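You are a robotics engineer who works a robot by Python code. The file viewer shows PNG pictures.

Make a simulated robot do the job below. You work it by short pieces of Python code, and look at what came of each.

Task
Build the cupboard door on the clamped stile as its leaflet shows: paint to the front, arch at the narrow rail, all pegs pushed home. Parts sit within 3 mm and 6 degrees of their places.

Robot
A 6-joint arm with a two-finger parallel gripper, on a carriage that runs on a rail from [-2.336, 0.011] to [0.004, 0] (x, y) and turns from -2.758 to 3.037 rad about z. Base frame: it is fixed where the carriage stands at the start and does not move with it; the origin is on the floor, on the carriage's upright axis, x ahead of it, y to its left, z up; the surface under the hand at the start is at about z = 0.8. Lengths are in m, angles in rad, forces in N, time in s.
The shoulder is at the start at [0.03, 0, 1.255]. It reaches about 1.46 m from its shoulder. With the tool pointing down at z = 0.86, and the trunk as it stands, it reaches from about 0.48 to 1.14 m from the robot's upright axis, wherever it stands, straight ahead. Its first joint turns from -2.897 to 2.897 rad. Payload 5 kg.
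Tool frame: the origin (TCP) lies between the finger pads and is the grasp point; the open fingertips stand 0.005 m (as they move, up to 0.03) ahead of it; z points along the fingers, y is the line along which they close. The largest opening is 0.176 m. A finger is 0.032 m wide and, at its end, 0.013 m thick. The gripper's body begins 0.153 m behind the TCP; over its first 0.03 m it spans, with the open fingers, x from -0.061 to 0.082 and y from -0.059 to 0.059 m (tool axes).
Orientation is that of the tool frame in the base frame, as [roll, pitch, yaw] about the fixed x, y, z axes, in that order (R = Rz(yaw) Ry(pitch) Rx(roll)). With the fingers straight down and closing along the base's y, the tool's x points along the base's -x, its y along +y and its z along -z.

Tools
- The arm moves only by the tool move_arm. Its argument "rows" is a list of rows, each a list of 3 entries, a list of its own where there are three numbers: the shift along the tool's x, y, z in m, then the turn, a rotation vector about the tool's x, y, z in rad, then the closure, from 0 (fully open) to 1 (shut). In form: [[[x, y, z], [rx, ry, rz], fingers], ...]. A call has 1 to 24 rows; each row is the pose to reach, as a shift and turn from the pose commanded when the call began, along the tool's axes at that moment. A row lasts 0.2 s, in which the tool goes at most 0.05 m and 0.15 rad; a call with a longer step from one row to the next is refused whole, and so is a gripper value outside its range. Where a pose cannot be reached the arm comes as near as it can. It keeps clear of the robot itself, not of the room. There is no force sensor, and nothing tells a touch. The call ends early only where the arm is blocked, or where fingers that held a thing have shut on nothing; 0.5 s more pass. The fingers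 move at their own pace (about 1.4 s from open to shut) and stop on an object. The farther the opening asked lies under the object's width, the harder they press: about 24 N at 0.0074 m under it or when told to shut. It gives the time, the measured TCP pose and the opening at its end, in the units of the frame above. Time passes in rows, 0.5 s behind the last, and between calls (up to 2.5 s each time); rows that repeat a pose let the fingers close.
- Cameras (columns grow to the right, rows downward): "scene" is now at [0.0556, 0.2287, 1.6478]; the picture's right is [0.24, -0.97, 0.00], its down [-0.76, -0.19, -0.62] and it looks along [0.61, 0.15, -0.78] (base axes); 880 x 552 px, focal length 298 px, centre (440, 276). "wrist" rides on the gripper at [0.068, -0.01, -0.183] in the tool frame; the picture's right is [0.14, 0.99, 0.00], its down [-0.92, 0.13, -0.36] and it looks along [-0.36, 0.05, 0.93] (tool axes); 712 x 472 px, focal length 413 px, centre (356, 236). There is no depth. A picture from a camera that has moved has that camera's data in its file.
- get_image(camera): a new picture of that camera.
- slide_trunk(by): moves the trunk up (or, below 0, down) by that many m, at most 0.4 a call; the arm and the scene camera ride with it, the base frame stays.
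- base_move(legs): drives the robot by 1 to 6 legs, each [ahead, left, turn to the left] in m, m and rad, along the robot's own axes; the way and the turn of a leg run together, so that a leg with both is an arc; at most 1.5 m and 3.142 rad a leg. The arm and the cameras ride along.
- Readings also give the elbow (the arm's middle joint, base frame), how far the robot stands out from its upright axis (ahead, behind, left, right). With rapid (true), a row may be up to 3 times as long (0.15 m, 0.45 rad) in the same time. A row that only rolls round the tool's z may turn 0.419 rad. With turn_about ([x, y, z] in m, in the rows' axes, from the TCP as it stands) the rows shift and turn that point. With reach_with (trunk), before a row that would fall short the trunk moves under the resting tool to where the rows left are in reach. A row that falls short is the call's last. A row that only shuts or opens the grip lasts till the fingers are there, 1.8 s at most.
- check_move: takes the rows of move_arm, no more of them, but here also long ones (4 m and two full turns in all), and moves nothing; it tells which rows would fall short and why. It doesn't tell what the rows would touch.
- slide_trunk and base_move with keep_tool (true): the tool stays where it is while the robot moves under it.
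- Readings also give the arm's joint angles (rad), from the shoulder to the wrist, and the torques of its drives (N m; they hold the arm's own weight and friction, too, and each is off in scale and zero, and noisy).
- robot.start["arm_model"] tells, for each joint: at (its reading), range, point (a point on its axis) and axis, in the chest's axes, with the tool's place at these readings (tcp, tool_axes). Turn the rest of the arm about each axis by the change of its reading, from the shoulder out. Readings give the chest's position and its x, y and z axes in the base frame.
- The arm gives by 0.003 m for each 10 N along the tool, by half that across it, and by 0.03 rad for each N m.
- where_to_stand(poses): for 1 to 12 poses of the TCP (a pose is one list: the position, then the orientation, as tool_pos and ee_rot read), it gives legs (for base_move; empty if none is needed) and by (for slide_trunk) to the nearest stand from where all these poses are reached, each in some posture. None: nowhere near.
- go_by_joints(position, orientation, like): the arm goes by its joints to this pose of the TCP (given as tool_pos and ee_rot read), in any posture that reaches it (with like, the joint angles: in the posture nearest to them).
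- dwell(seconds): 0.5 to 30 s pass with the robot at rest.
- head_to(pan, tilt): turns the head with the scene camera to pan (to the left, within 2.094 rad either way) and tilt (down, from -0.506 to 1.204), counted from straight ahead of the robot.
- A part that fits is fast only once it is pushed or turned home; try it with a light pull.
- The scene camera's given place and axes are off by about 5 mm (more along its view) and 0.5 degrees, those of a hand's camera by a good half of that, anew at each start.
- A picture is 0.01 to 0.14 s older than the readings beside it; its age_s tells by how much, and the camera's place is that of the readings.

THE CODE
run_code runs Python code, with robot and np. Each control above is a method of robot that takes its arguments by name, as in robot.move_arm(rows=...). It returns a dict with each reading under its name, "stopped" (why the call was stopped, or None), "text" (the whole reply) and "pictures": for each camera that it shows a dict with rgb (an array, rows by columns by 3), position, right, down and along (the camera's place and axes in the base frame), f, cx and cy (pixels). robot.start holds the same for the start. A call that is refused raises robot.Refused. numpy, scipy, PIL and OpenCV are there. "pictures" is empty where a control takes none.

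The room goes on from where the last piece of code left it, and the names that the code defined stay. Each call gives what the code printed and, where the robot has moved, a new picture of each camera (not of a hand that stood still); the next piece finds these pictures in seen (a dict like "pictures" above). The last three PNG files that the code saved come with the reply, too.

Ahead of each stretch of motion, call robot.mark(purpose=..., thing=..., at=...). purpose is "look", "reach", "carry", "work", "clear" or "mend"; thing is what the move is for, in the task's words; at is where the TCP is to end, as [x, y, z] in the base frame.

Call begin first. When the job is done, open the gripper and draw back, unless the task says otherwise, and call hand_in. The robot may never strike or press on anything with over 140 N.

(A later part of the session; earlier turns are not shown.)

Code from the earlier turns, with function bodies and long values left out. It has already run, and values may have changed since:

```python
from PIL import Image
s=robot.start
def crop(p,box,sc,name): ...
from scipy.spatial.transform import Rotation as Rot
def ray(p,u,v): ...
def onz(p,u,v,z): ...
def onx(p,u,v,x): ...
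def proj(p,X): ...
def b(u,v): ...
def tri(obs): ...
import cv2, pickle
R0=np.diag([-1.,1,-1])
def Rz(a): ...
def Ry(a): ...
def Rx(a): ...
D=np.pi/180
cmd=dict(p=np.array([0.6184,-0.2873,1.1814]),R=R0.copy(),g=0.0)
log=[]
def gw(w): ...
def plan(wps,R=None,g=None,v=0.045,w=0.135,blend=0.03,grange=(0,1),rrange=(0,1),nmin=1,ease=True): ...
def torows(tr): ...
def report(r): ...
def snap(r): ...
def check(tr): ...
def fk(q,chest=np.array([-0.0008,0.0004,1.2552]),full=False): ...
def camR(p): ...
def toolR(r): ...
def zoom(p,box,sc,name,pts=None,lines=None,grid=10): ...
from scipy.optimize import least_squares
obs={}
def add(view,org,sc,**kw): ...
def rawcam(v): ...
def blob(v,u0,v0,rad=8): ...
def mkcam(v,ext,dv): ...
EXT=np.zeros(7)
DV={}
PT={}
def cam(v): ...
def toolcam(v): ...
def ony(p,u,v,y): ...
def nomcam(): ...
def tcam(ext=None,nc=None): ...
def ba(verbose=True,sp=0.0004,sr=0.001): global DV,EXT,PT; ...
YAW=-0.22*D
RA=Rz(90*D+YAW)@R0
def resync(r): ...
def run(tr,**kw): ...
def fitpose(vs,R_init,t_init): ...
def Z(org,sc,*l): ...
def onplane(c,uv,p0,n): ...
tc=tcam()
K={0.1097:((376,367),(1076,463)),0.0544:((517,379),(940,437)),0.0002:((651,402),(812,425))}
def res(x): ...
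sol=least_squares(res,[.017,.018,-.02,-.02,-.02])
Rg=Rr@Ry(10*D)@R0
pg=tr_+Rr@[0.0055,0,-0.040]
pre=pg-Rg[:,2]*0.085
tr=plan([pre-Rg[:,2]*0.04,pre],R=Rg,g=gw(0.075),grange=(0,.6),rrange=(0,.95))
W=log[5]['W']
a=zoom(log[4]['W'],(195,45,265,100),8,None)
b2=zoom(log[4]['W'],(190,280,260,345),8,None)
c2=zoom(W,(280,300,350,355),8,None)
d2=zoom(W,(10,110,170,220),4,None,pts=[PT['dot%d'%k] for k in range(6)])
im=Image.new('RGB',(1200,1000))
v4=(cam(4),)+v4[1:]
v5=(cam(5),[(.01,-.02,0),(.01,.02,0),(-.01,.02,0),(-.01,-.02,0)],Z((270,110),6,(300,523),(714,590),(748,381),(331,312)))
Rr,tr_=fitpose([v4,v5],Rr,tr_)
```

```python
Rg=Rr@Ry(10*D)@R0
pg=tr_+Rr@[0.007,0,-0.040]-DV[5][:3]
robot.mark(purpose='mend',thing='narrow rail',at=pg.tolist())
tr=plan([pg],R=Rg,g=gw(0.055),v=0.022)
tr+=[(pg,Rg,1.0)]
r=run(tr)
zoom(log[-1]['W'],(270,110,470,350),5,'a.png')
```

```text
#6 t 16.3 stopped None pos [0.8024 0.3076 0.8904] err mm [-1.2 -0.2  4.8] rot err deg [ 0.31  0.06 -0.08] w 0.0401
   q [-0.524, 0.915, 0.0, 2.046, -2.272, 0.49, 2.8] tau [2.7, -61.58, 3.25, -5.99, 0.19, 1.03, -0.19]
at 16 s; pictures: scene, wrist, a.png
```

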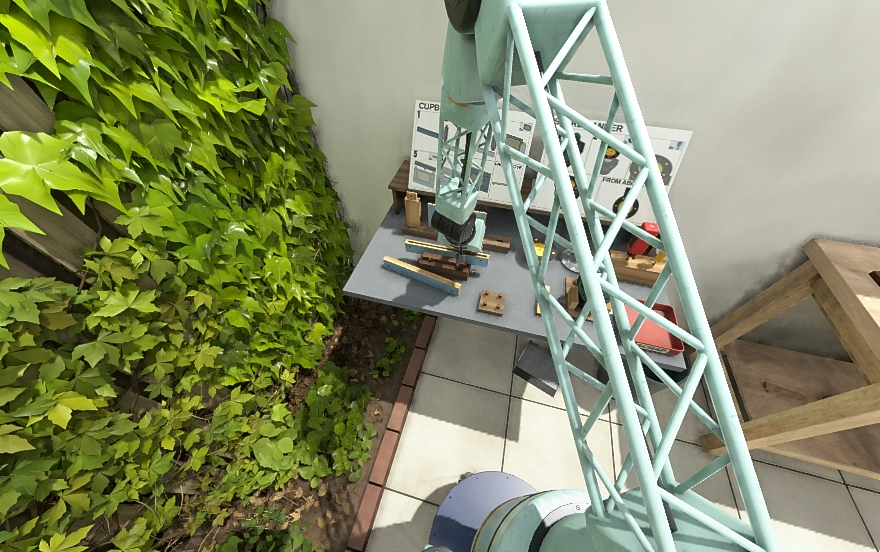

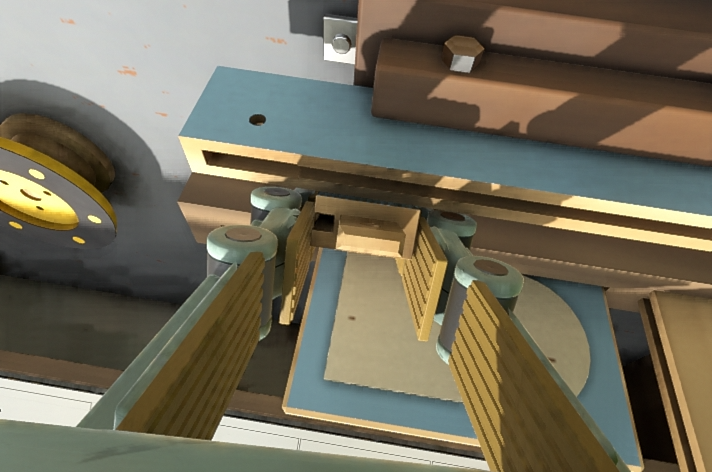

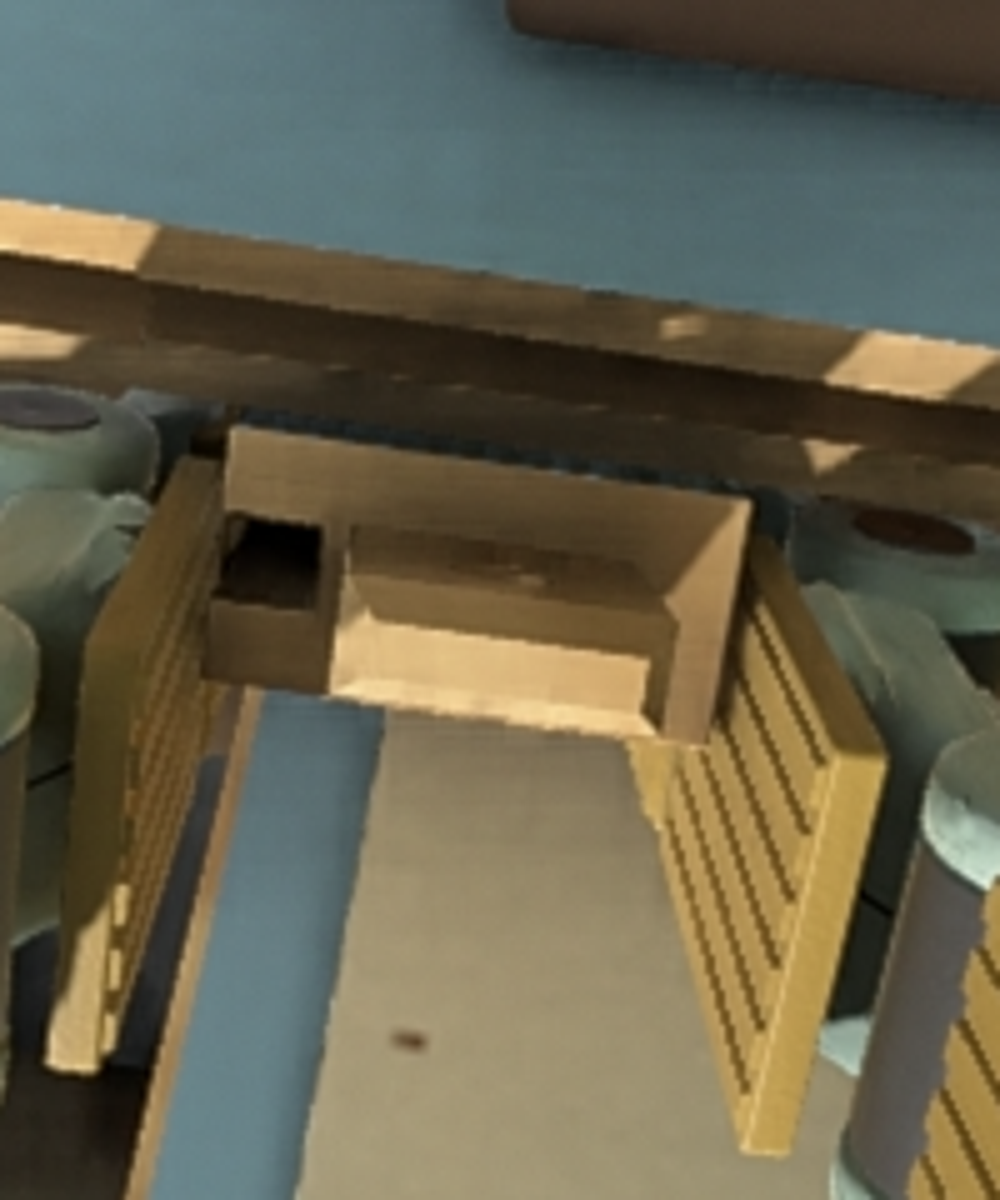

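```python
def chain(*steps):
    sv=dict(cmd);out=[]
    try:
        for st in steps:
            t=plan(**st);out+=t;cmd.update(p=t[-1][0],R=t[-1][1],g=t[-1][2])
    finally: cmd.update(sv)
    return out
Rp=Rz(YAW)@Ry(10*D)@R0
p=cmd['p']
robot.mark(purpose='carry',thing='narrow rail',at=[0.773,0.5176,0.986])
tr=chain(dict(wps=[p+[-0.008,0,0.035]],v=0.013),dict(wps=[[0.79,0.35,1.03],[0.775,0.5176,1.04]],R=Rp,v=0.025,w=0.07,blend=0.07,rrange=(0.1,0.95)))
check(tr)
r=run(tr)
zoom(log[-1]['W'],(250,40,470,280),5,'a.png')
zoom(log[6]['W'],(165,55,285,185),8,'b.png')
```

```text
18 rows; every row is in reach
#7 t 20.8 stopped None pos [0.7751 0.5189 1.0415] err mm [0.1 1.3 1.5] rot err deg [ 0.09 -0.09 -0.29] w 0.0401
   q [-0.572, 0.929, 0.0, 1.269, 0.11, 1.093, 0.522] tau [1.25, -83.85, 2.88, -18.36, -0.11, 0.85, 0.03]
at 21 s; pictures: scene, wrist, a.png, b.png
```

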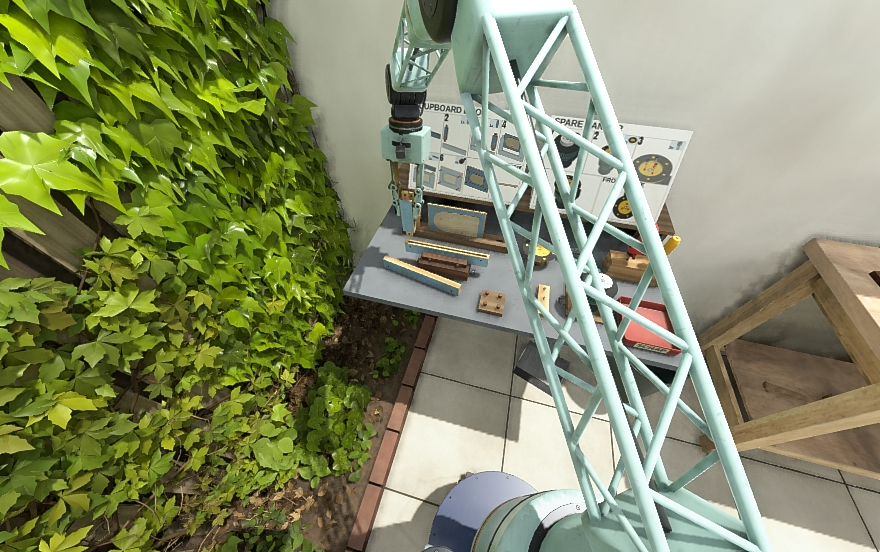

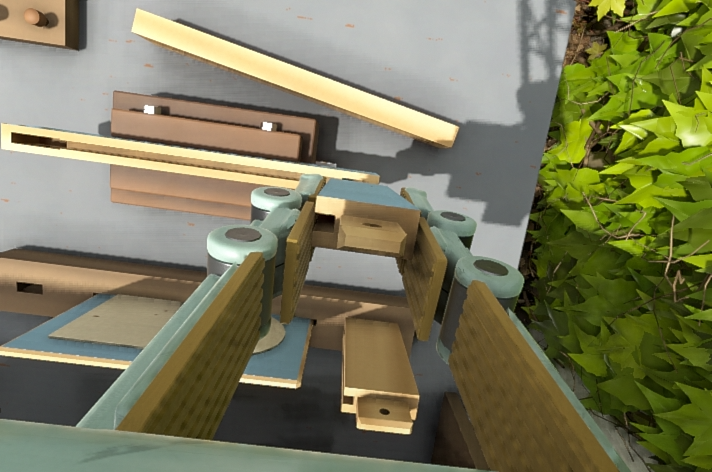

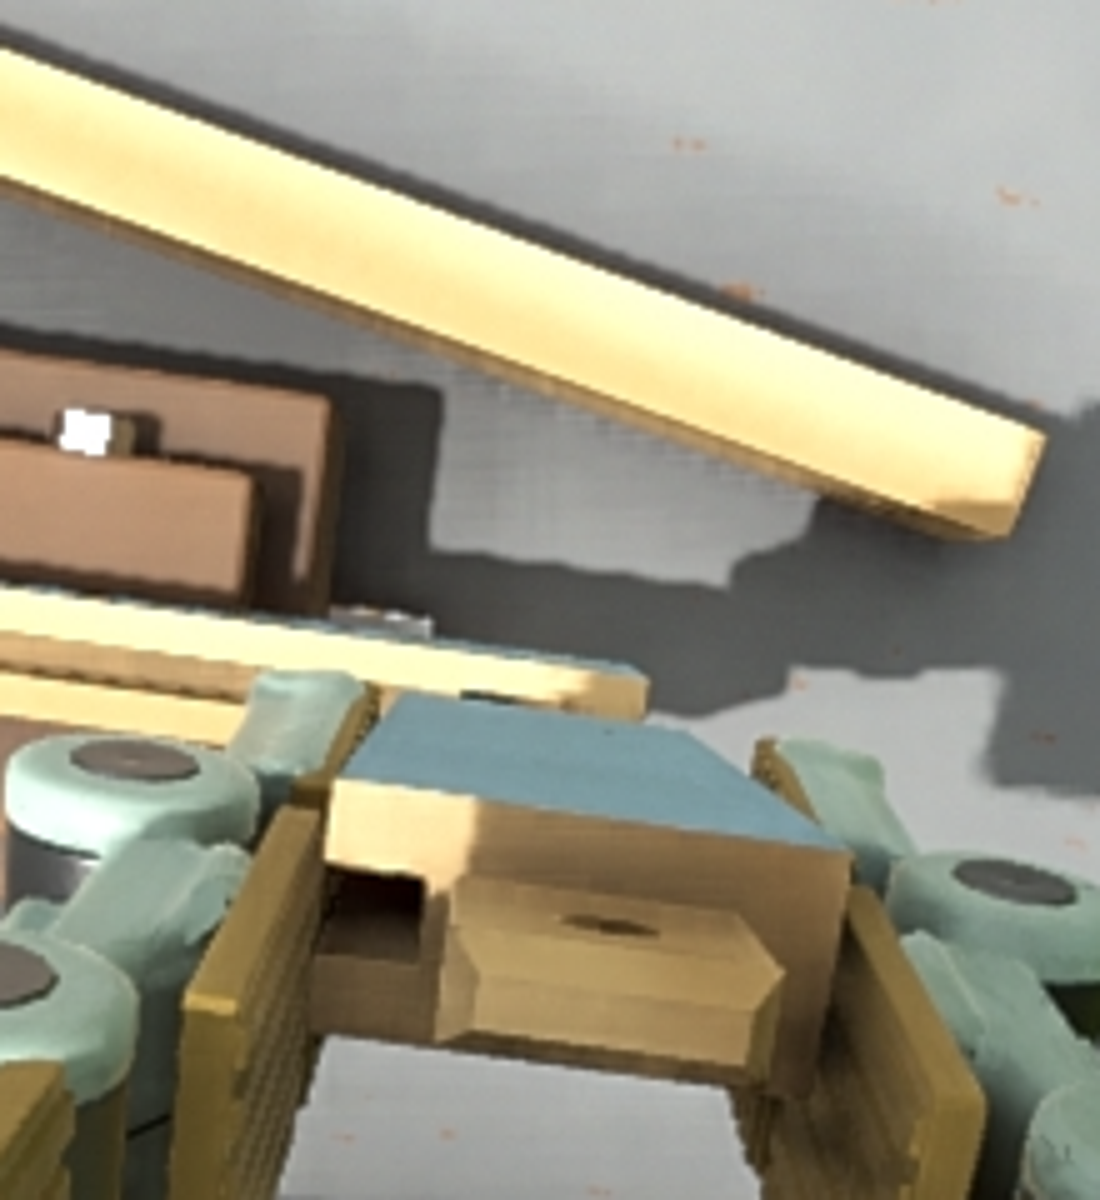

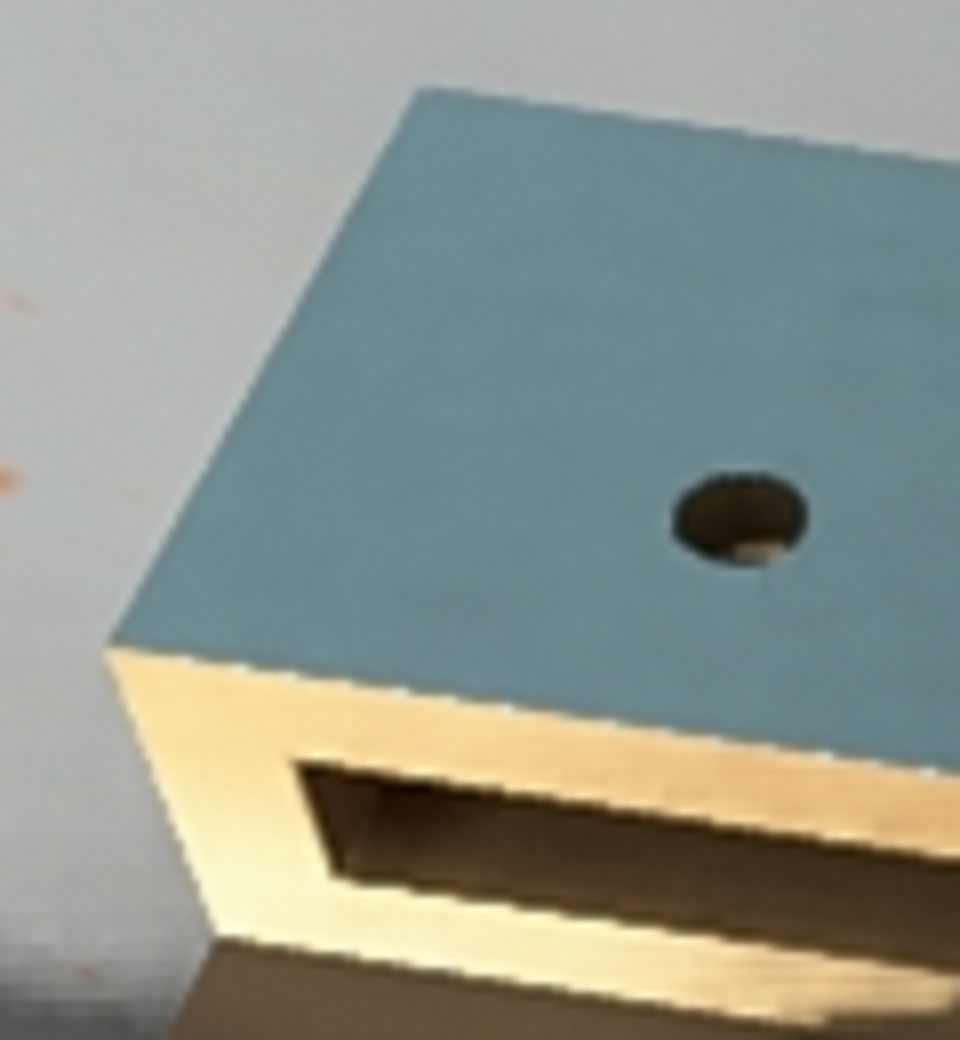

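```python
add(6,(165,55),8,sbFR=(419,86),sFR=(104,646),sBR=(215,935),gFR=(293,760),gBR=(337,877),hR=(741,519))
W=log[7]['W']
def mosaic(items,name,cols=2):
    ims=[zoom(*it[:3],None,*it[3:]) for it in items];w=max(i.width for i in ims);h=max(i.height for i in ims)
    im=Image.new('RGB',(w*cols,h*((len(ims)+cols-1)//cols)))
    for k,i in enumerate(ims): im.paste(i,(w*(k%cols),h*(k//cols)))
    im.save(name)
    return [((it[1][0]-w*(k%cols)/it[2],it[1][1]-h*(k//cols)/it[2]),it[2]) for k,it in enumerate(items)]
m7=mosaic([(W,(0,115,70,165),10),(W,(110,0,180,50),10),(W,(330,305,400,355),10),(W,(335,380,423,442),8)],'a.png')
zoom(W,(300,160,430,265),10,'b.png')
```

```text
at 21 s; pictures: a.png, b.png
```

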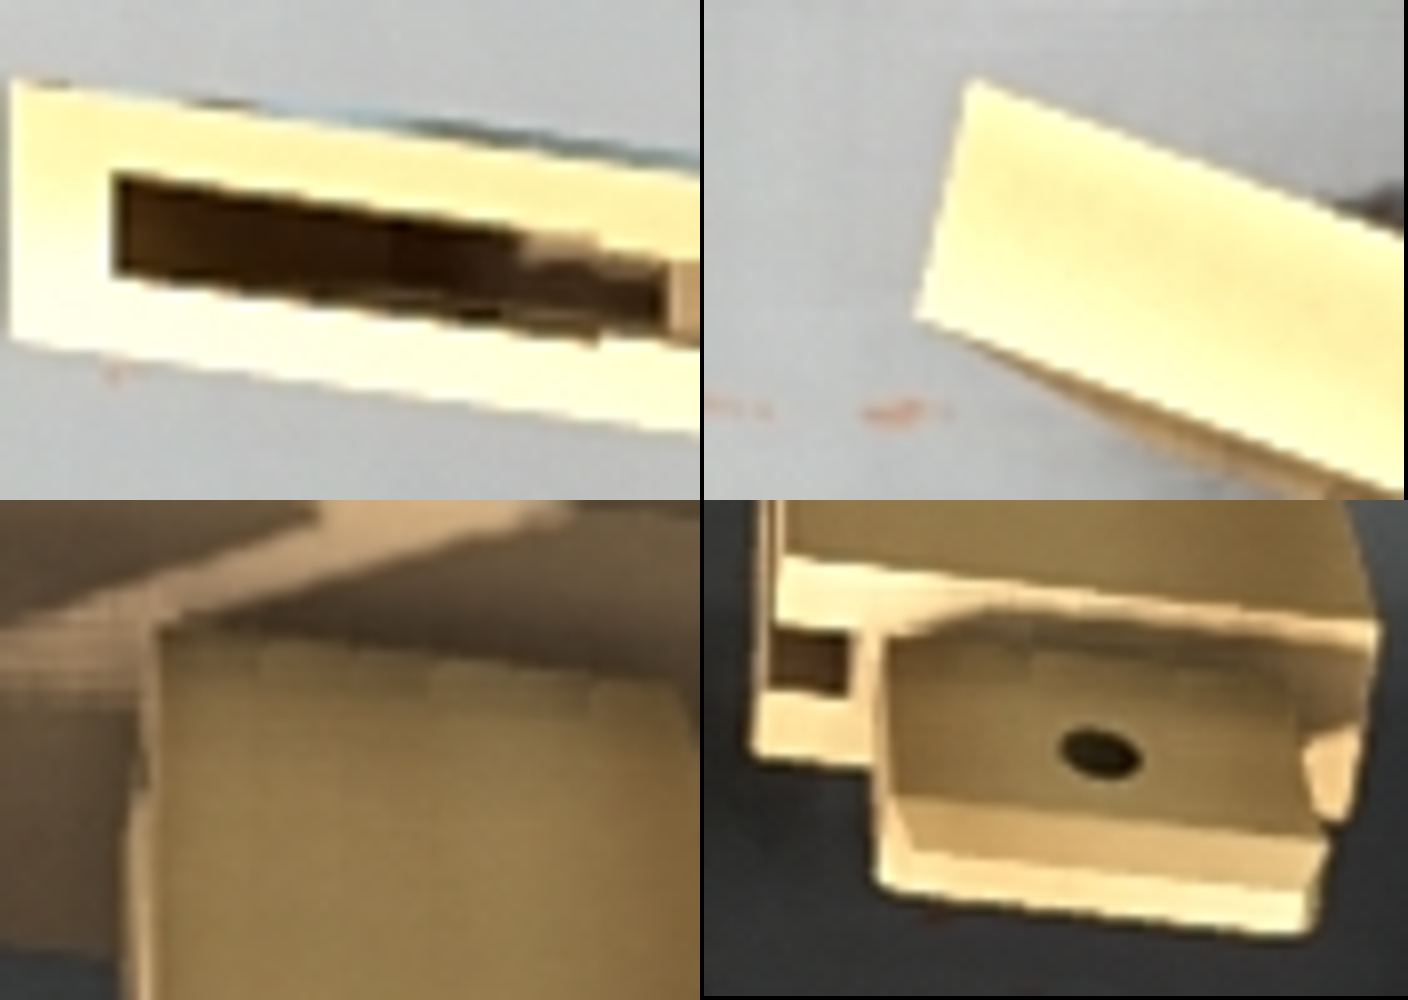

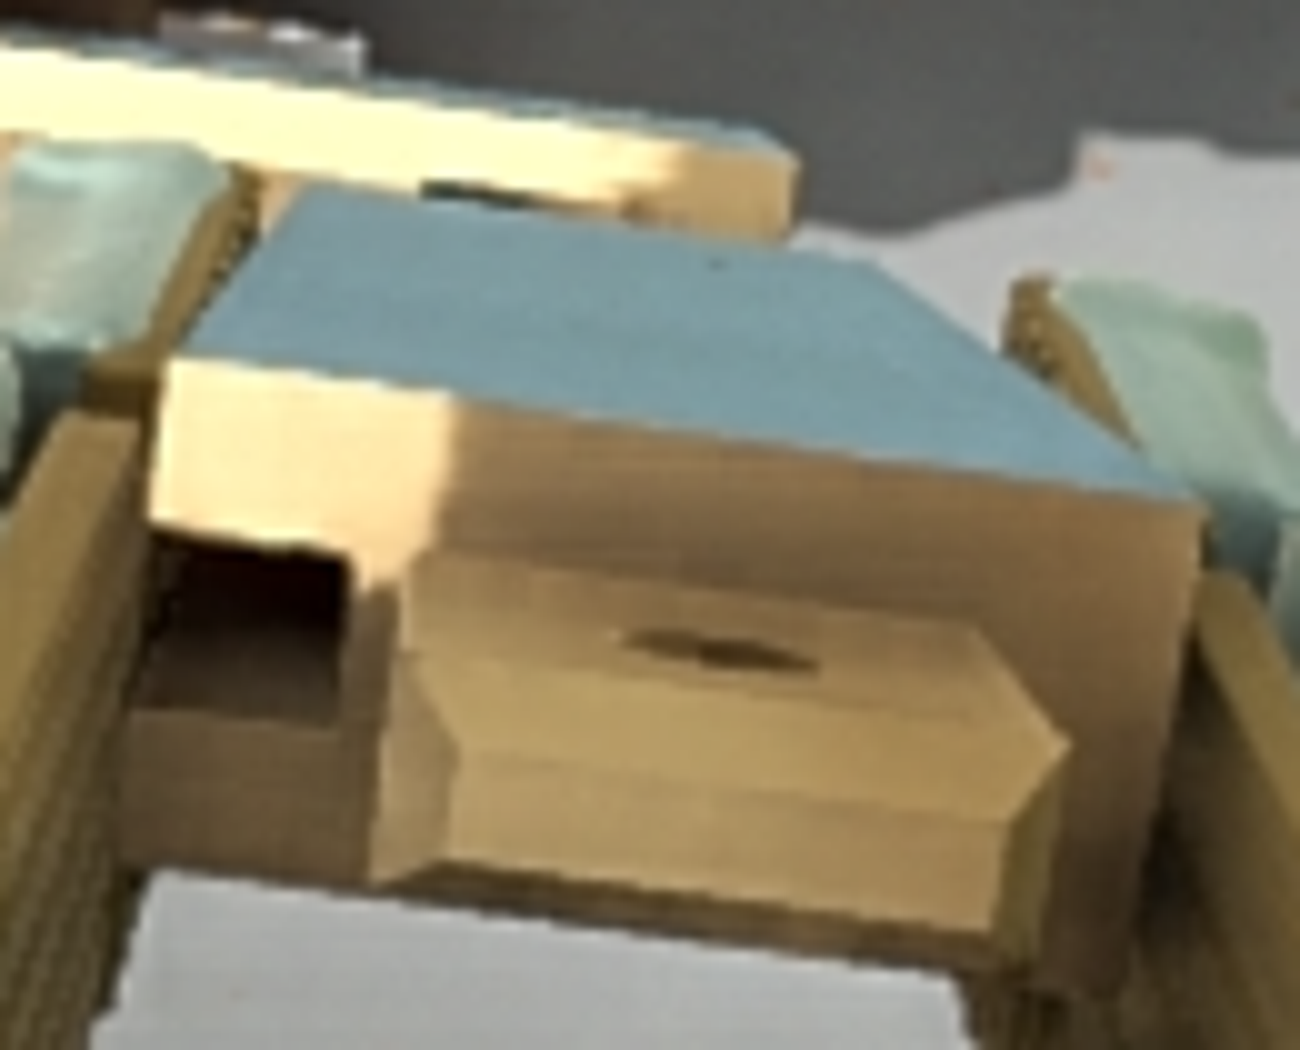

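```python
add(7,*m7[0],sFR=(11,79),sBR=(11,340),gFR=(114,170),gBR=(114,276))
add(7,*m7[1],lFR=(970,77),lBR=(917,318))
add(7,*m7[2],wbFR=(161,627),wbFL=(680,688))
add(7,*m7[3],wFR=(783,556),wFL=(1381,625),wh=(1101,753),wBR=(752,753),wBL=(1345,823))
add(7,(300,160),10,sFL=(799,158));add(0,(440,340),8,sFL=(402,733),sBL=(284,760),lBL=(584,721),lFL=(691,709))
add(7,(250,40),5,lFL=(1048,436),lBL=(1010,537))
ba(['sB','sF','sb','g','l','h','w'],sp=0.0007,sr=0.0015)
M=[(-.01,-.02,0),(-.01,.02,0),(-.01,-.02,-.13),(-.01,.02,-.13),(.01,-.02,0),(.01,.02,0)]
uv7=Z((300,160),10,(168,355),(1207,505),(307,186),(868,262),(112,863),(1122,1000))
Rr,tr_=fitpose([(cam(7),M,uv7)],np.eye(3),[0.76,0.52,1.07]);print(Rot.from_matrix(Rr).as_rotvec()/D,tr_,'tip',tr_+Rr@[0,0,-.16])
Rh,th=fitpose([(tcam(),M,uv7)],R0,[0,0,-0.04]);print(Rot.from_matrix(R0@Rh).as_rotvec()/D,th)
print('sFL on z',onz(cam(7),*obs['sFL'][7],0.8924),onz(cam(7),*obs['sFR'][7],0.8924))
```

```text
ext [-0.0023  0.0015 -0.0002  0.0004 -0.0023 -0.0059  0.0001 -0.0001 -0.    ] sd [0.0004 0.0006 0.0009 0.0013 0.0011 0.0013 0.0005 0.0012 0.0002] cost 66.37830507748714
4 [ 0.0002 -0.0004 -0.0002 -0.0002  0.0001  0.0002]
5 [ 0.0003  0.0015  0.0006 -0.0021 -0.001   0.0011]
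6 [-0.0004  0.0005 -0.      0.0006 -0.0001 -0.0004]
7 [-0.0001  0.0003 -0.      0.0009  0.0002 -0.0002]
sBR [0.7727 0.2371 0.8936] [0.4 0.4 0.8] [0.2, 0.2, 0.4, 0.2, 0.2, 0.0, 0.1, 0.3]
sFR [0.7526 0.2374 0.8936] [0.4 0.4 0.8] [0.8, 0.5, 0.2, 0.1, 0.3, 0.0, 0.2, 0.2]
sbBR [0.7725 0.237  0.8505] [0.5 0.5 1.1] [0.1, 0.2, 0.5, 0.3]
sbFR [0.7529 0.2373 0.8488] [0.4 0.4 0.9] [0.5, 0.4, 0.1, 0.4, 0.1, 0.2]
gBR [0.7665 0.2451 0.8937] [0.4 0.4 0.8] [0.1, 0.7, 0.3, 0.3, 0.2, 0.1, 0.2, 0.2]
gFR [0.7584 0.245  0.8937] [0.4 0.4 0.8] [0.2, 0.2, 0.1, 0.2, 0.2, 0.0, 0.1, 0.2]
gBL [0.7677 0.5294 0.8933] [0.6 2.8 2.7] [0.2, 0.2]
gFL [0.7599 0.5306 0.8923] [0.7 2.9 2.7] [0.3, 0.3]
lBR [0.662  0.3095 0.8435] [0.5 0.5 0.9] [0.2, 0.1, 0.6, 0.3]
lFR [0.6423 0.3136 0.8435] [0.5 0.5 1. ] [0.1, 0.2, 0.3, 0.3]
lbBR [0.6608 0.3107 0.7983] [2.1 1.4 3. ] [0.1, 0.1]
hbR [0.7731 0.2634 0.8794] [1.1 0.9 2.1] [0.1, 0.0]
hR [0.7516 0.2642 0.8802] [2.7 1.2 3.1] [0.1, 0.1]
wbFR [0.9043 0.5287 0.8323] [0.7 0.6 1.2] [0.1, 0.1, 0.1]
wFR [0.904  0.5281 0.9613] [0.7 0.6 1.1] [0.1, 0.1]
wFL [0.9044 0.5831 0.9612] [0.8 0.7 1.1] [0.0, 0.0]
wbFL [0.9038 0.5831 0.8325] [0.8 0.8 1.3] [0.2, 0.3]
wh [0.9101 0.5567 0.9766] [0.8 0.7 1.1] [0.1, 0.1]
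sFL [0.7537 0.5369 0.8946] [0.6 0.7 1.3] [0.1, 0.2]
lBL [0.7211 0.604  0.8431] [0.6 0.9 1.6] [0.1, 0.1]
lFL [0.7022 0.6074 0.844 ] [0.7 0.9 1.6] [0.2, 0.1]
res [ 0.5  0.1 -0.1 -0.4 -0.5 -0.3  0.6  0.3 -0.2  0.2 -0.2  0.1] sd [0.0012 0.0013 0.0025 0.0001 0.0001 0.0004]
[-0.0814 -0.4846 -0.4449] [0.7669 0.5189 1.0756] tip [0.7682 0.5187 0.9156]
res [ 0.5  0.1 -0.1 -0.4 -0.5 -0.3  0.6  0.3 -0.2  0.2 -0.2  0.1] sd [0.0012 0.0013 0.0025 0.0001 0.0001 0.0004]
[ -0.0801 -10.5326   0.0038] [ 0.0126  0.0002 -0.033 ]
sFL on z [0.7537 0.5371 0.8924] [0.7525 0.2365 0.8924]
at 21 s; pictures: none, as the robot has not moved
```

```python
def delta(Ro,to,Rd,td):
    dR=Rd@Ro.T
    return td+dR@(cmd['p']-to),dR@cmd['R']
def truepose(v=-1,dv=None):
    rr=log[v]['r'];dv=DV.get(v%len(log),np.zeros(6)) if dv is None else dv
    return np.array(rr['tool_pos'])+dv[:3],Rot.from_rotvec(dv[3:]).as_matrix()@toolR(rr)
ZS=0.8935;Rd=Rz(YAW)
p1,R1=delta(Rr,tr_,Rd,np.array([0.7636,0.517,ZS+0.16+0.003]))
r=run(plan([p1],R=R1,v=0.01))
t,R=truepose(dv=DV[7]);print('tip',t+R@(th+Rh@[0,0,-.16]),Rot.from_matrix(R@Rh).as_rotvec()/D)
W=log[-1]['W']
m8=mosaic([(W,(300,150,430,255),8),(W,(330,305,460,455),5.6)],'a.png')
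```

```text
#8 t 21.6 stopped None pos [0.7711 0.5168 1.0214] err mm [-0.3  1.1  0.6] rot err deg [-0.05  0.   -0.04] w 0.0401
   q [-0.572, 0.946, 0.0, 1.281, 0.112, 1.073, 0.511] tau [2.6, -84.58, 2.97, -17.79, 0.03, 0.8, 0.0]
tip [0.7648 0.5173 0.8961] [ 0.0061 -0.0364 -0.0411]
at 22 s; pictures: scene, wrist
```

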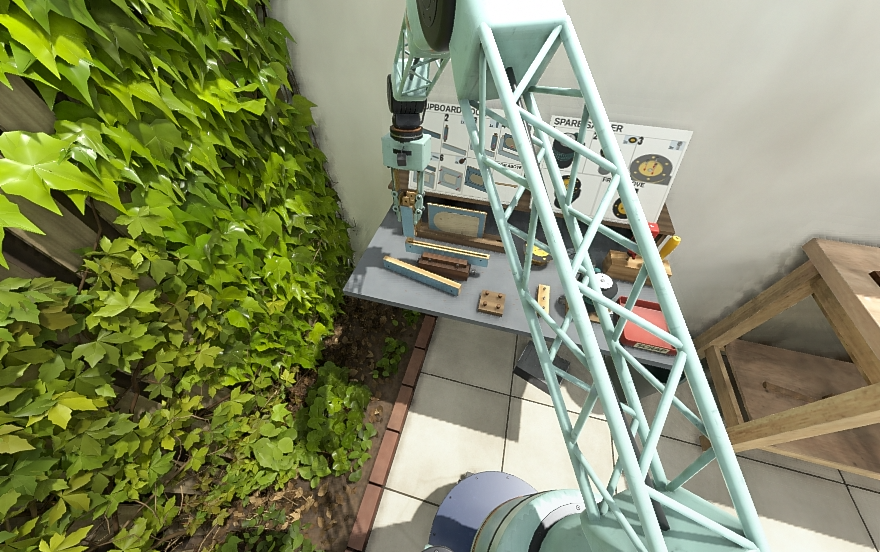

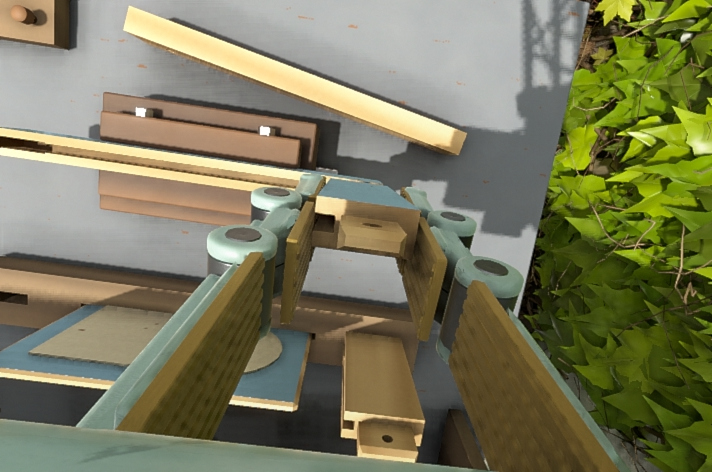

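```python
def track(v0,v1,names,win=15,store=True):
    a=cv2.cvtColor(rawcam(v0)['rgb'],cv2.COLOR_RGB2GRAY);b_=cv2.cvtColor(rawcam(v1)['rgb'],cv2.COLOR_RGB2GRAY)
    for n in names:
        u0=np.array(obs[n][v0])-.5;pr=proj(cam(v1),PT[n])[0]-.5
        o,st,er=cv2.calcOpticalFlowPyrLK(a,b_,np.float32([[u0]]),np.float32([[pr]]),winSize=(win,win),maxLevel=0,flags=cv2.OPTFLOW_USE_INITIAL_FLOW)
        print(n,(o[0,0]-pr).round(2),st[0],er[0].round(1))
        if store and st[0,0] and er[0,0]<12: obs[n][v1]=tuple(o[0,0].astype(float)+.5)
def localize(v,sp=0.0007,sr=0.0015):
    ns=[n for n in PT if v in obs[n]];X=np.array([PT[n] for n in ns]);uv=np.array([obs[n][v] for n in ns])
    sol=least_squares(lambda d:np.r_[d/np.array([sp]*3+[sr]*3),((proj(mkcam(v,EXT,d),X)-uv)/.3).ravel()],np.zeros(6),x_scale=.001,loss='soft_l1',f_scale=2)
    DV[v]=sol.x;print('dv',sol.x,'res px',(sol.fun[6:]*.3).round(1))
track(7,8,['lFR','lBR','lFL','lBL','wFR','wFL','wh','wbFR']);localize(8)
t,R=truepose();print('tip',t+R@(th+Rh@[0,0,-.16]),Rot.from_matrix(R@Rh).as_rotvec()/D)
zoom(cam(8),(270,150,430,255),8,'a.png',lines=[[PT['sFR'],[0.7537,0.537,ZS],[0.7737,0.537,ZS],PT['sBR']]],pts=[t+R@(th+Rh@m) for m in M])
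```

```text
lFR [-0.82 -0.23] [1] [3.6]
lBR [-0.38  0.09] [1] [3.]
lFL [-9.3  -3.17] [1] [28.2]
lBL [-0.11 -2.98] [1] [9.8]
wFR [-1.88 -0.17] [1] [8.3]
wFL [-1.33 -0.2 ] [1] [8.6]
wh [-1.7  -0.12] [1] [9.9]
wbFR [-1.05 -0.18] [1] [3.9]
dv [ 0.0002  0.0013 -0.0002 -0.0028 -0.     -0.0001] res px [-0.3 -0.4  0.1 -0.   0.4 -0.   0.3 -0.1 -0.1  0.1  0.1 -0.1 -0.5  2.6]
tip [0.7651 0.5178 0.896 ] [-0.2075 -0.048  -0.0341]
at 22 s; pictures: a.png
```

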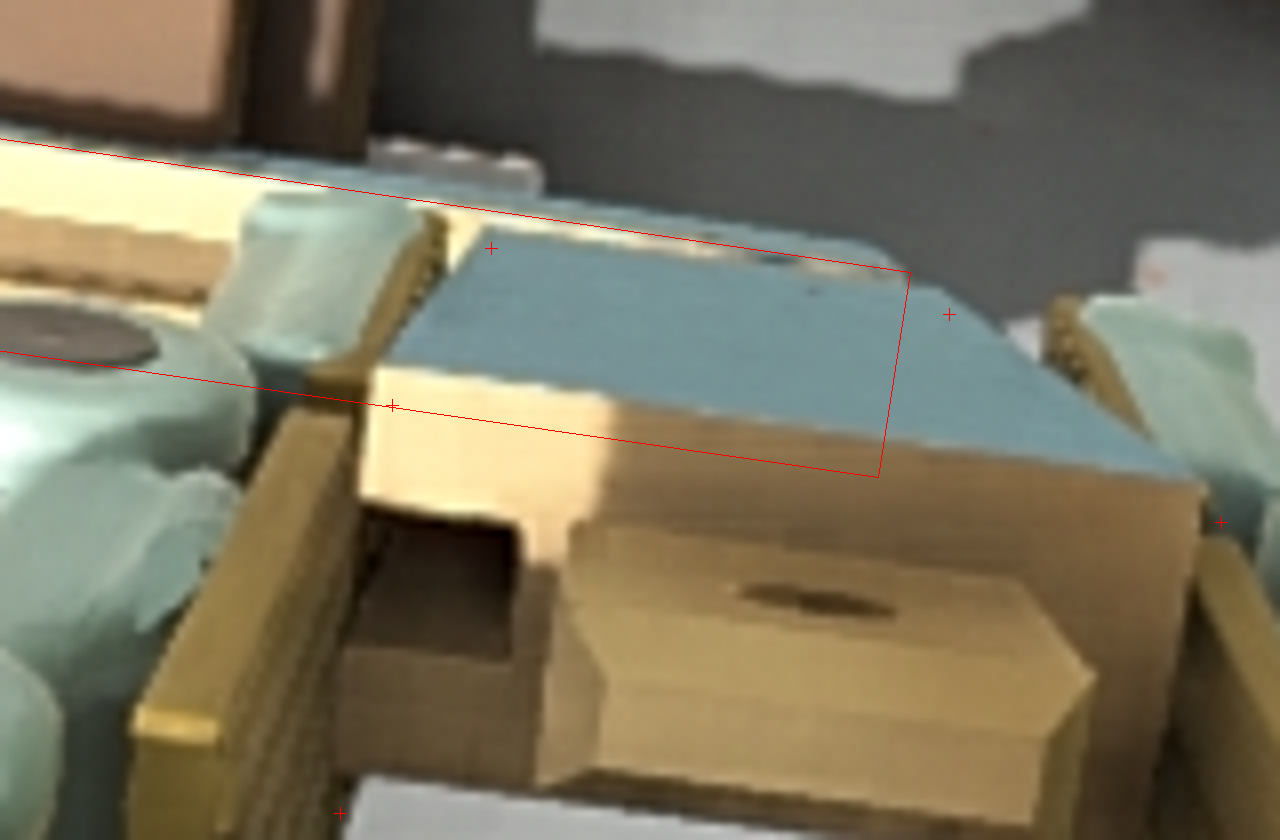

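```python
for i,l in enumerate(log):
    R=toolR(l['r']);print(i,R.T@(l['W']['position']-l['r']['tool_pos']),(Rot.from_matrix(R.T@camR(l['W'])@nomcam()[1].T).as_rotvec()/D).round(2),l['W']['age_s'])
g=robot.get_image(camera='wrist');print(g['text'],g.keys())
print(g['pictures']['wrist']['position'],seen['wrist']['position'],log[8]['W']['position'])
print(g['pictures']['wrist']['along'],seen['wrist']['along'],log[8]['W']['along'])
```

```text
0 [ 0.0683 -0.0067 -0.1821] [ 0.09 -0.08 -0.06] 0.022
1 [ 0.0675 -0.0086 -0.1836] [-0.04  0.05  0.06] 0.039
2 [ 0.0667 -0.0097 -0.1826] [-0.08 -0.    0.04] 0.046
3 [ 0.0676 -0.0102 -0.1819] [0.06 0.07 0.03] 0.022
4 [ 0.0675 -0.0085 -0.1828] [-0.23 -0.13  0.01] 0.036
5 [ 0.07   -0.0092 -0.1821] [-0.07 -0.06  0.01] 0.021
6 [ 0.0694 -0.0077 -0.1819] [ 0.04  0.04 -0.02] 0.03
7 [ 0.0693 -0.0088 -0.1817] [ 0.14  0.13 -0.03] 0.022
8 [ 0.0699 -0.0094 -0.1811] [ 0.08 -0.02 -0.03] 0.039
taken dict_keys(['stopped', 'text', 'taken', 'pictures'])
[0.7353 0.5073 1.2122] [0.7353 0.5073 1.2122] [0.7353 0.5073 1.2122]
[ 0.1838  0.05   -0.9817] [ 0.1838  0.05   -0.9817] [ 0.1838  0.05   -0.9817]
at 22 s; pictures: none, as the robot has not moved
```

```python
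NC=nomcam()
def nomcam(): return NC
_pr={}
def prior(v):
    if v not in _pr:
        p=rawcam(v);rr=s if v==-1 else log[v]['r']
        U,_,Vt=np.linalg.svd(camR(p));Rc=U@Vt@NC[1].T
        R=Rot.from_matrix([Rc,toolR(rr)]).mean().as_matrix()
        _pr[v]=((p['position']-Rc@NC[0]+rr['tool_pos'])/2,R)
    return _pr[v]
def truepose(v=None,dv=None):
    v=len(log)-1 if v is None else v
    dv=DV.get(v,np.zeros(6)) if dv is None else dv;t,R=prior(v)
    return t+dv[:3],Rot.from_rotvec(dv[3:]).as_matrix()@R
def mkcam(v,ext,dv):
    t,R=truepose(v,dv);c=tcam(ext)
    return dict(c,rgb=rawcam(v)['rgb'],position=t+R@c['position'],right=R@c['right'],down=R@c['down'],along=R@c['along'])
del obs['lBL'][8]
ba(['sB','sF','g','h'],sp=0.0006,sr=0.001)
Rh,th=fitpose([(tcam(),M,uv7)],R0,[0,0,-0.04])
t,R=truepose();print('tip',t+R@(th+Rh@[0,0,-.16]),Rot.from_matrix(R@Rh).as_rotvec()/D)
for v in range(len(log)):
    t,R=truepose(v);p,Rf=fk(log[v]['r']['joint angles']);print(v,((t-log[v]['p'])*1e3).round(1),(Rot.from_matrix(R@log[v]['R'].T).as_rotvec()/D).round(2),'fk',((t-p)*1e3).round(1),(Rot.from_matrix(R@Rf.T).as_rotvec()/D).round(2))
```

```text
ext [-0.0021  0.0014 -0.0006  0.     -0.003  -0.0045  0.0002  0.0003  0.    ] sd [0.0003 0.0005 0.0008 0.0012 0.0009 0.001  0.0005 0.0011 0.0002] cost 68.04823120127875
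5 [ 0.0004  0.0008  0.0004 -0.0013 -0.0007  0.0011]
6 [-0.0003  0.0005 -0.0002  0.0003 -0.     -0.0002]
7 [-0.0002 -0.0003  0.      0.0006  0.0004 -0.0002]
8 [-0.0001  0.0002  0.0001 -0.0003  0.0001  0.0006]
sBR [0.7728 0.2367 0.8939] [0.3 0.3 0.7] [0.2, 0.2, 0.4, 0.2, 0.2, 0.0, 0.1, 0.4]
sFR [0.7527 0.237  0.8939] [0.3 0.3 0.7] [0.7, 0.5, 0.2, 0.1, 0.3, 0.1, 0.1, 0.2]
gBR [0.7666 0.2446 0.894 ] [0.3 0.3 0.7] [0.0, 0.7, 0.3, 0.3, 0.2, 0.1, 0.2, 0.2]
gFR [0.7585 0.2446 0.894 ] [0.3 0.3 0.7] [0.2, 0.2, 0.1, 0.2, 0.2, 0.0, 0.1, 0.2]
gBL [0.7683 0.5281 0.8944] [0.5 2.8 2.6] [0.2, 0.2]
gFL [0.7605 0.5294 0.8934] [0.6 2.8 2.6] [0.3, 0.3]
hbR [0.7732 0.2629 0.8797] [1.1 0.9 2.1] [0.1, 0.0]
hR [0.7521 0.2637 0.8801] [2.7 1.2 3. ] [0.2, 0.1]
sFL [0.7544 0.5368 0.8948] [0.4 0.5 1.1] [0.1, 0.1]
res [ 0.5  0.1 -0.1 -0.4 -0.5 -0.3  0.6  0.3 -0.2  0.2 -0.2  0.1] sd [0.0012 0.0013 0.0025 0.0001 0.0001 0.0004]
tip [0.7638 0.5164 0.8961] [-0.1293 -0.0726 -0.0499]
0 [-0.8  1.1 -1. ] [-0.59  0.08  0.01] fk [ 1.2 -1.3 -0.1] [ 0.   -0.01 -0.08]
1 [-0.6  0.5  0.1] [ 0.13  0.22 -0.12] fk [ 0.3  0.3 -0.6] [ 0.06 -0.04 -0.01]
2 [-0.3  0.5  0.4] [ 0.05  0.36 -0.08] fk [ 0.3 -0.4  0. ] [ 0.05 -0.   -0.02]
3 [0.3 0.2 0.3] [0.08 0.12 0.11] fk [-0.1 -0.6 -1.2] [-0.12  0.12 -0.03]
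4 [  36.6 -175.1   30. ] [-0.09 -0.    0.13] fk [ 1.6 -0.2  1. ] [ 0.12  0.02 -0.12]
5 [-0.9  0.7 -0.1] [-0.01  0.08 -0.06] fk [-0.2  0.5 -1.2] [-0.11  0.06  0.03]
6 [-1.9  0.7  4.1] [ 0.3   0.08 -0.1 ] fk [-0.4 -0.1 -0.4] [-0.05 -0.04  0.01]
7 [-0.8  0.8  1.3] [ 0.06 -0.   -0.27] fk [0.6 0.2 0.7] [-0.05 -0.08 -0.03]
8 [-1.2  0.8  0.3] [-0.1  -0.    0.01] fk [0.2 0.3 1.1] [ 0.03 -0.05  0.03]
at 22 s; pictures: none, as the robot has not moved
```

```python
ZS=0.894;YAW=-0.27*D;Rd=Rz(YAW)
t,R=truepose()
p1,R1=delta(R@Rh,t+R@th,Rd,np.array([0.7642,0.5168,ZS+0.13]))
robot.mark(purpose='work',thing='narrow rail',at=p1.tolist())
r=run(plan([p1+[0,0,.028],p1-[0,0,.005]],R=R1,v=0.006,rrange=(0,.2),blend=0.001))
zoom(log[-1]['W'],(270,150,430,275),8,'a.png')
```

```text
#9 t 23.3 stopped None pos [0.7713 0.5164 0.9888] err mm [-0.7  0.5  5.1] rot err deg [-0.18 -0.07  0.3 ] w 0.0401
   q [-0.572, 0.977, 0.0, 1.286, 0.115, 1.035, 0.504] tau [1.02, -78.86, 2.81, -16.09, -0.39, 0.03, 0.17]
at 23 s; pictures: scene, wrist, a.png
```

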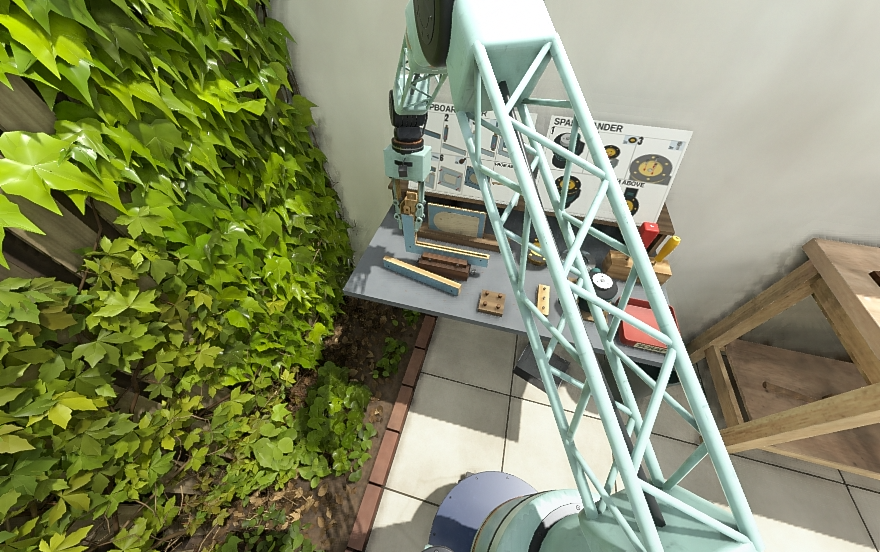

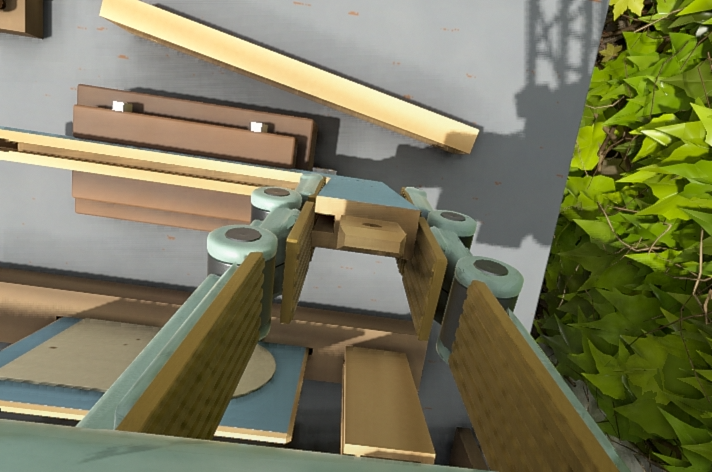

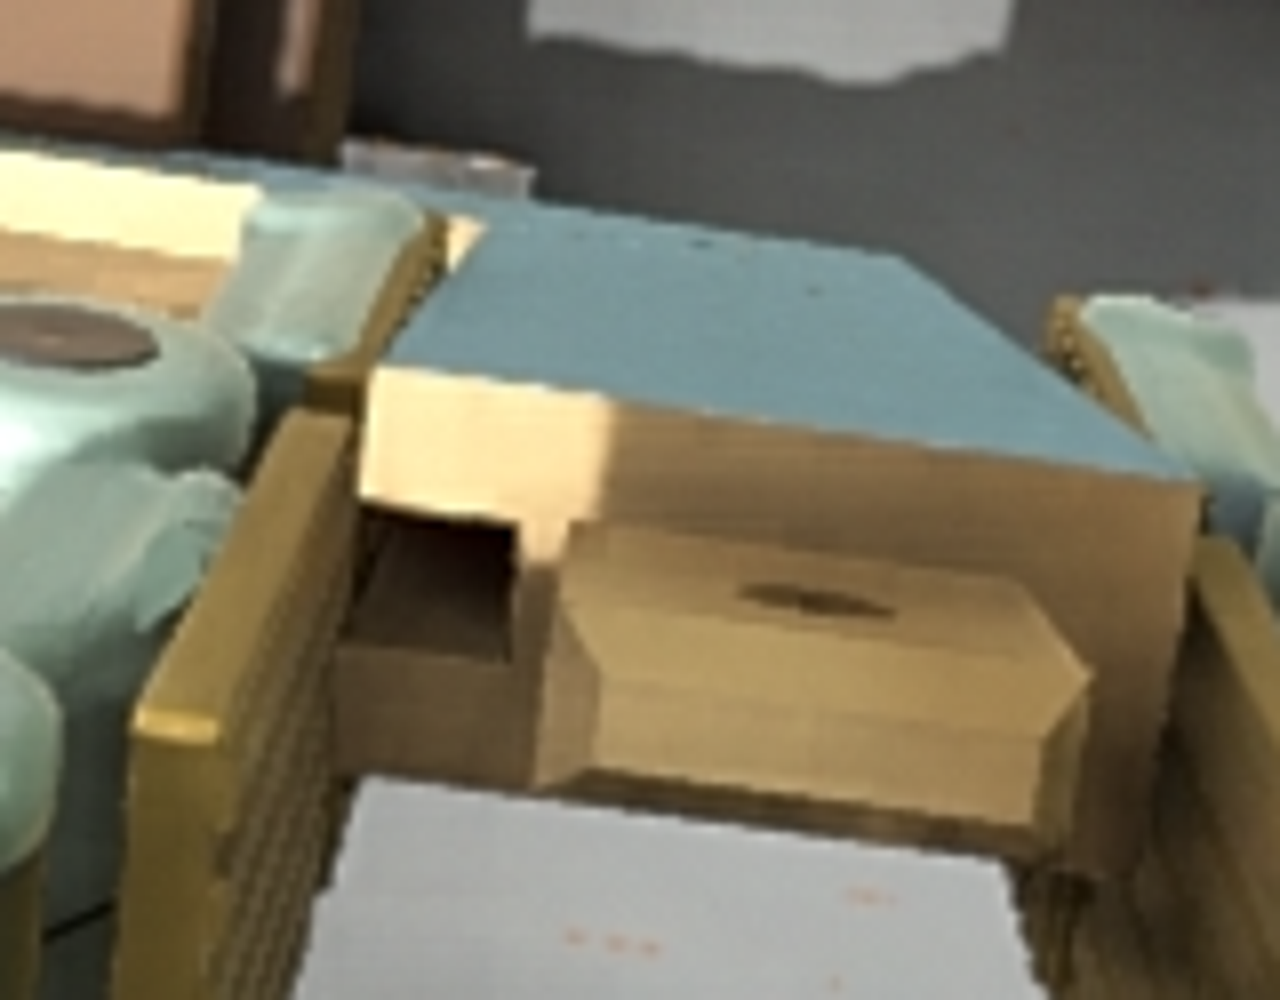

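```python
pseat=p1.copy()
r=run([(pseat-[0,0,.008],R1,1.),(pseat-[0,0,.008],R1,1.),(pseat-[0,0,.002],R1,1.),(pseat+[0,0,.003],R1,1.)])
print(prior(9)[0],prior(10)[0])
a=cv2.cvtColor(log[9]['W']['rgb'],cv2.COLOR_RGB2GRAY);b_=cv2.cvtColor(log[10]['W']['rgb'],cv2.COLOR_RGB2GRAY)
def flow(v0,v1,pts,win=21):
    a=cv2.cvtColor(log[v0]['W']['rgb'],cv2.COLOR_RGB2GRAY);b_=cv2.cvtColor(log[v1]['W']['rgb'],cv2.COLOR_RGB2GRAY)
    p=np.float32(pts).reshape(-1,1,2);o,st,er=cv2.calcOpticalFlowPyrLK(a,b_,p,None,winSize=(win,win),maxLevel=1);return (o-p).reshape(-1,2)
print(flow(9,10,[(100,18),(120,107),(258,127),(478,130),(290,441),(342,448),(335,218),(372,225)]))
```

```text
#10 t 24.5 stopped None pos [0.7724 0.516  0.9927] err mm [0.4 0.1 1. ] rot err deg [-0.18 -0.19  0.18] w 0.0401
   q [-0.572, 0.972, 0.0, 1.29, 0.113, 1.037, 0.506] tau [1.35, -85.55, 3.12, -17.58, 0.17, 0.85, 0.07]
[0.7712 0.5166 0.9879] [0.7719 0.5158 0.9926]
[[ 3.0149  1.6387]
 [ 2.9903  0.3962]
 [ 0.9619  0.0885]
 [-1.7739 -0.2015]
 [ 0.6893 -4.4258]
 [-0.1839 -5.2691]
 [-0.0201  0.1412]
 [-0.3118 -0.1886]]
at 24 s; pictures: scene, wrist
```

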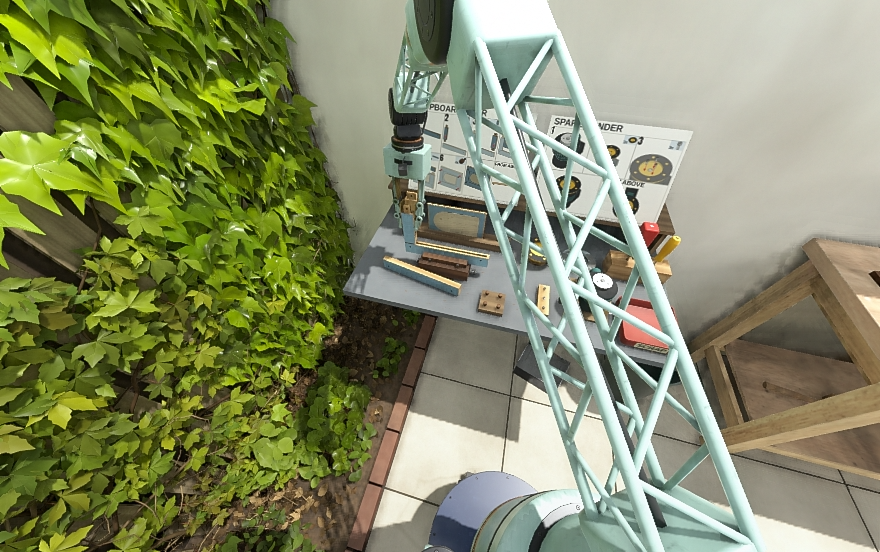

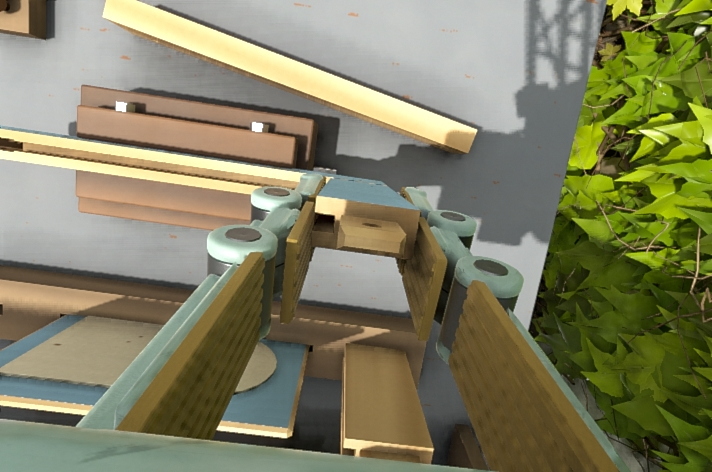

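```python
r=run([(pseat-[0,0,.001],R1,1.),(pseat-[0,0,.005],R1,1.),(pseat-[0,0,.002],R1,1.)])
robot.mark(purpose='clear',thing='narrow rail',at=[0.822,0.516,1.025])
r=run([(cmd['p'],R1,gw(0.065))]+[(a,b_,gw(0.065)) for a,b_,_ in plan([[0.822,0.516,1.025]],v=0.025)])
robot.mark(purpose='reach',thing='wide rail',at=[0.9147,0.5553,0.945])
tr=plan([[0.87,0.53,1.045],[0.9147,0.5553,1.04]],R=RA,g=gw(0.055),w=0.148,ease=False)
r=run(tr)
zoom(log[-1]['W'],(300,100,420,250),8,'a.png')
zoom(log[-2]['W'],(250,20,450,200),6,'b.png')
```

```text
#11 t 25.2 stopped None pos [0.771  0.5167 0.9873] err mm [-1.   0.8  0.6] rot err deg [-0.18  0.04  0.3 ] w 0.0401
   q [-0.572, 0.977, 0.0, 1.286, 0.115, 1.037, 0.504] tau [1.6, -86.74, 3.08, -18.03, 0.04, 0.85, 0.16]
#12 t 26.9 stopped None pos [0.8215 0.5162 1.0261] err mm [-0.5  0.2  1.1] rot err deg [-0.06  0.04  0.04] w 0.0651
   q [-0.543, 1.009, 0.0, 1.119, 0.108, 1.176, 0.497] tau [0.72, -87.63, 2.29, -19.7, -0.11, 0.98, 0.09]
#13 t 29.8 stopped None pos [0.9135 0.5552 1.0413] err mm [-1.2 -0.1  1.3] rot err deg [-0.11  0.26  0.09] w 0.0563
   q [-0.56, 1.084, 0.0, 0.894, 0.003, 1.168, -1.011] tau [1.07, -92.34, 3.33, -20.78, -0.3, 0.12, 0.08]
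at 30 s; pictures: scene, wrist, a.png, b.png
```

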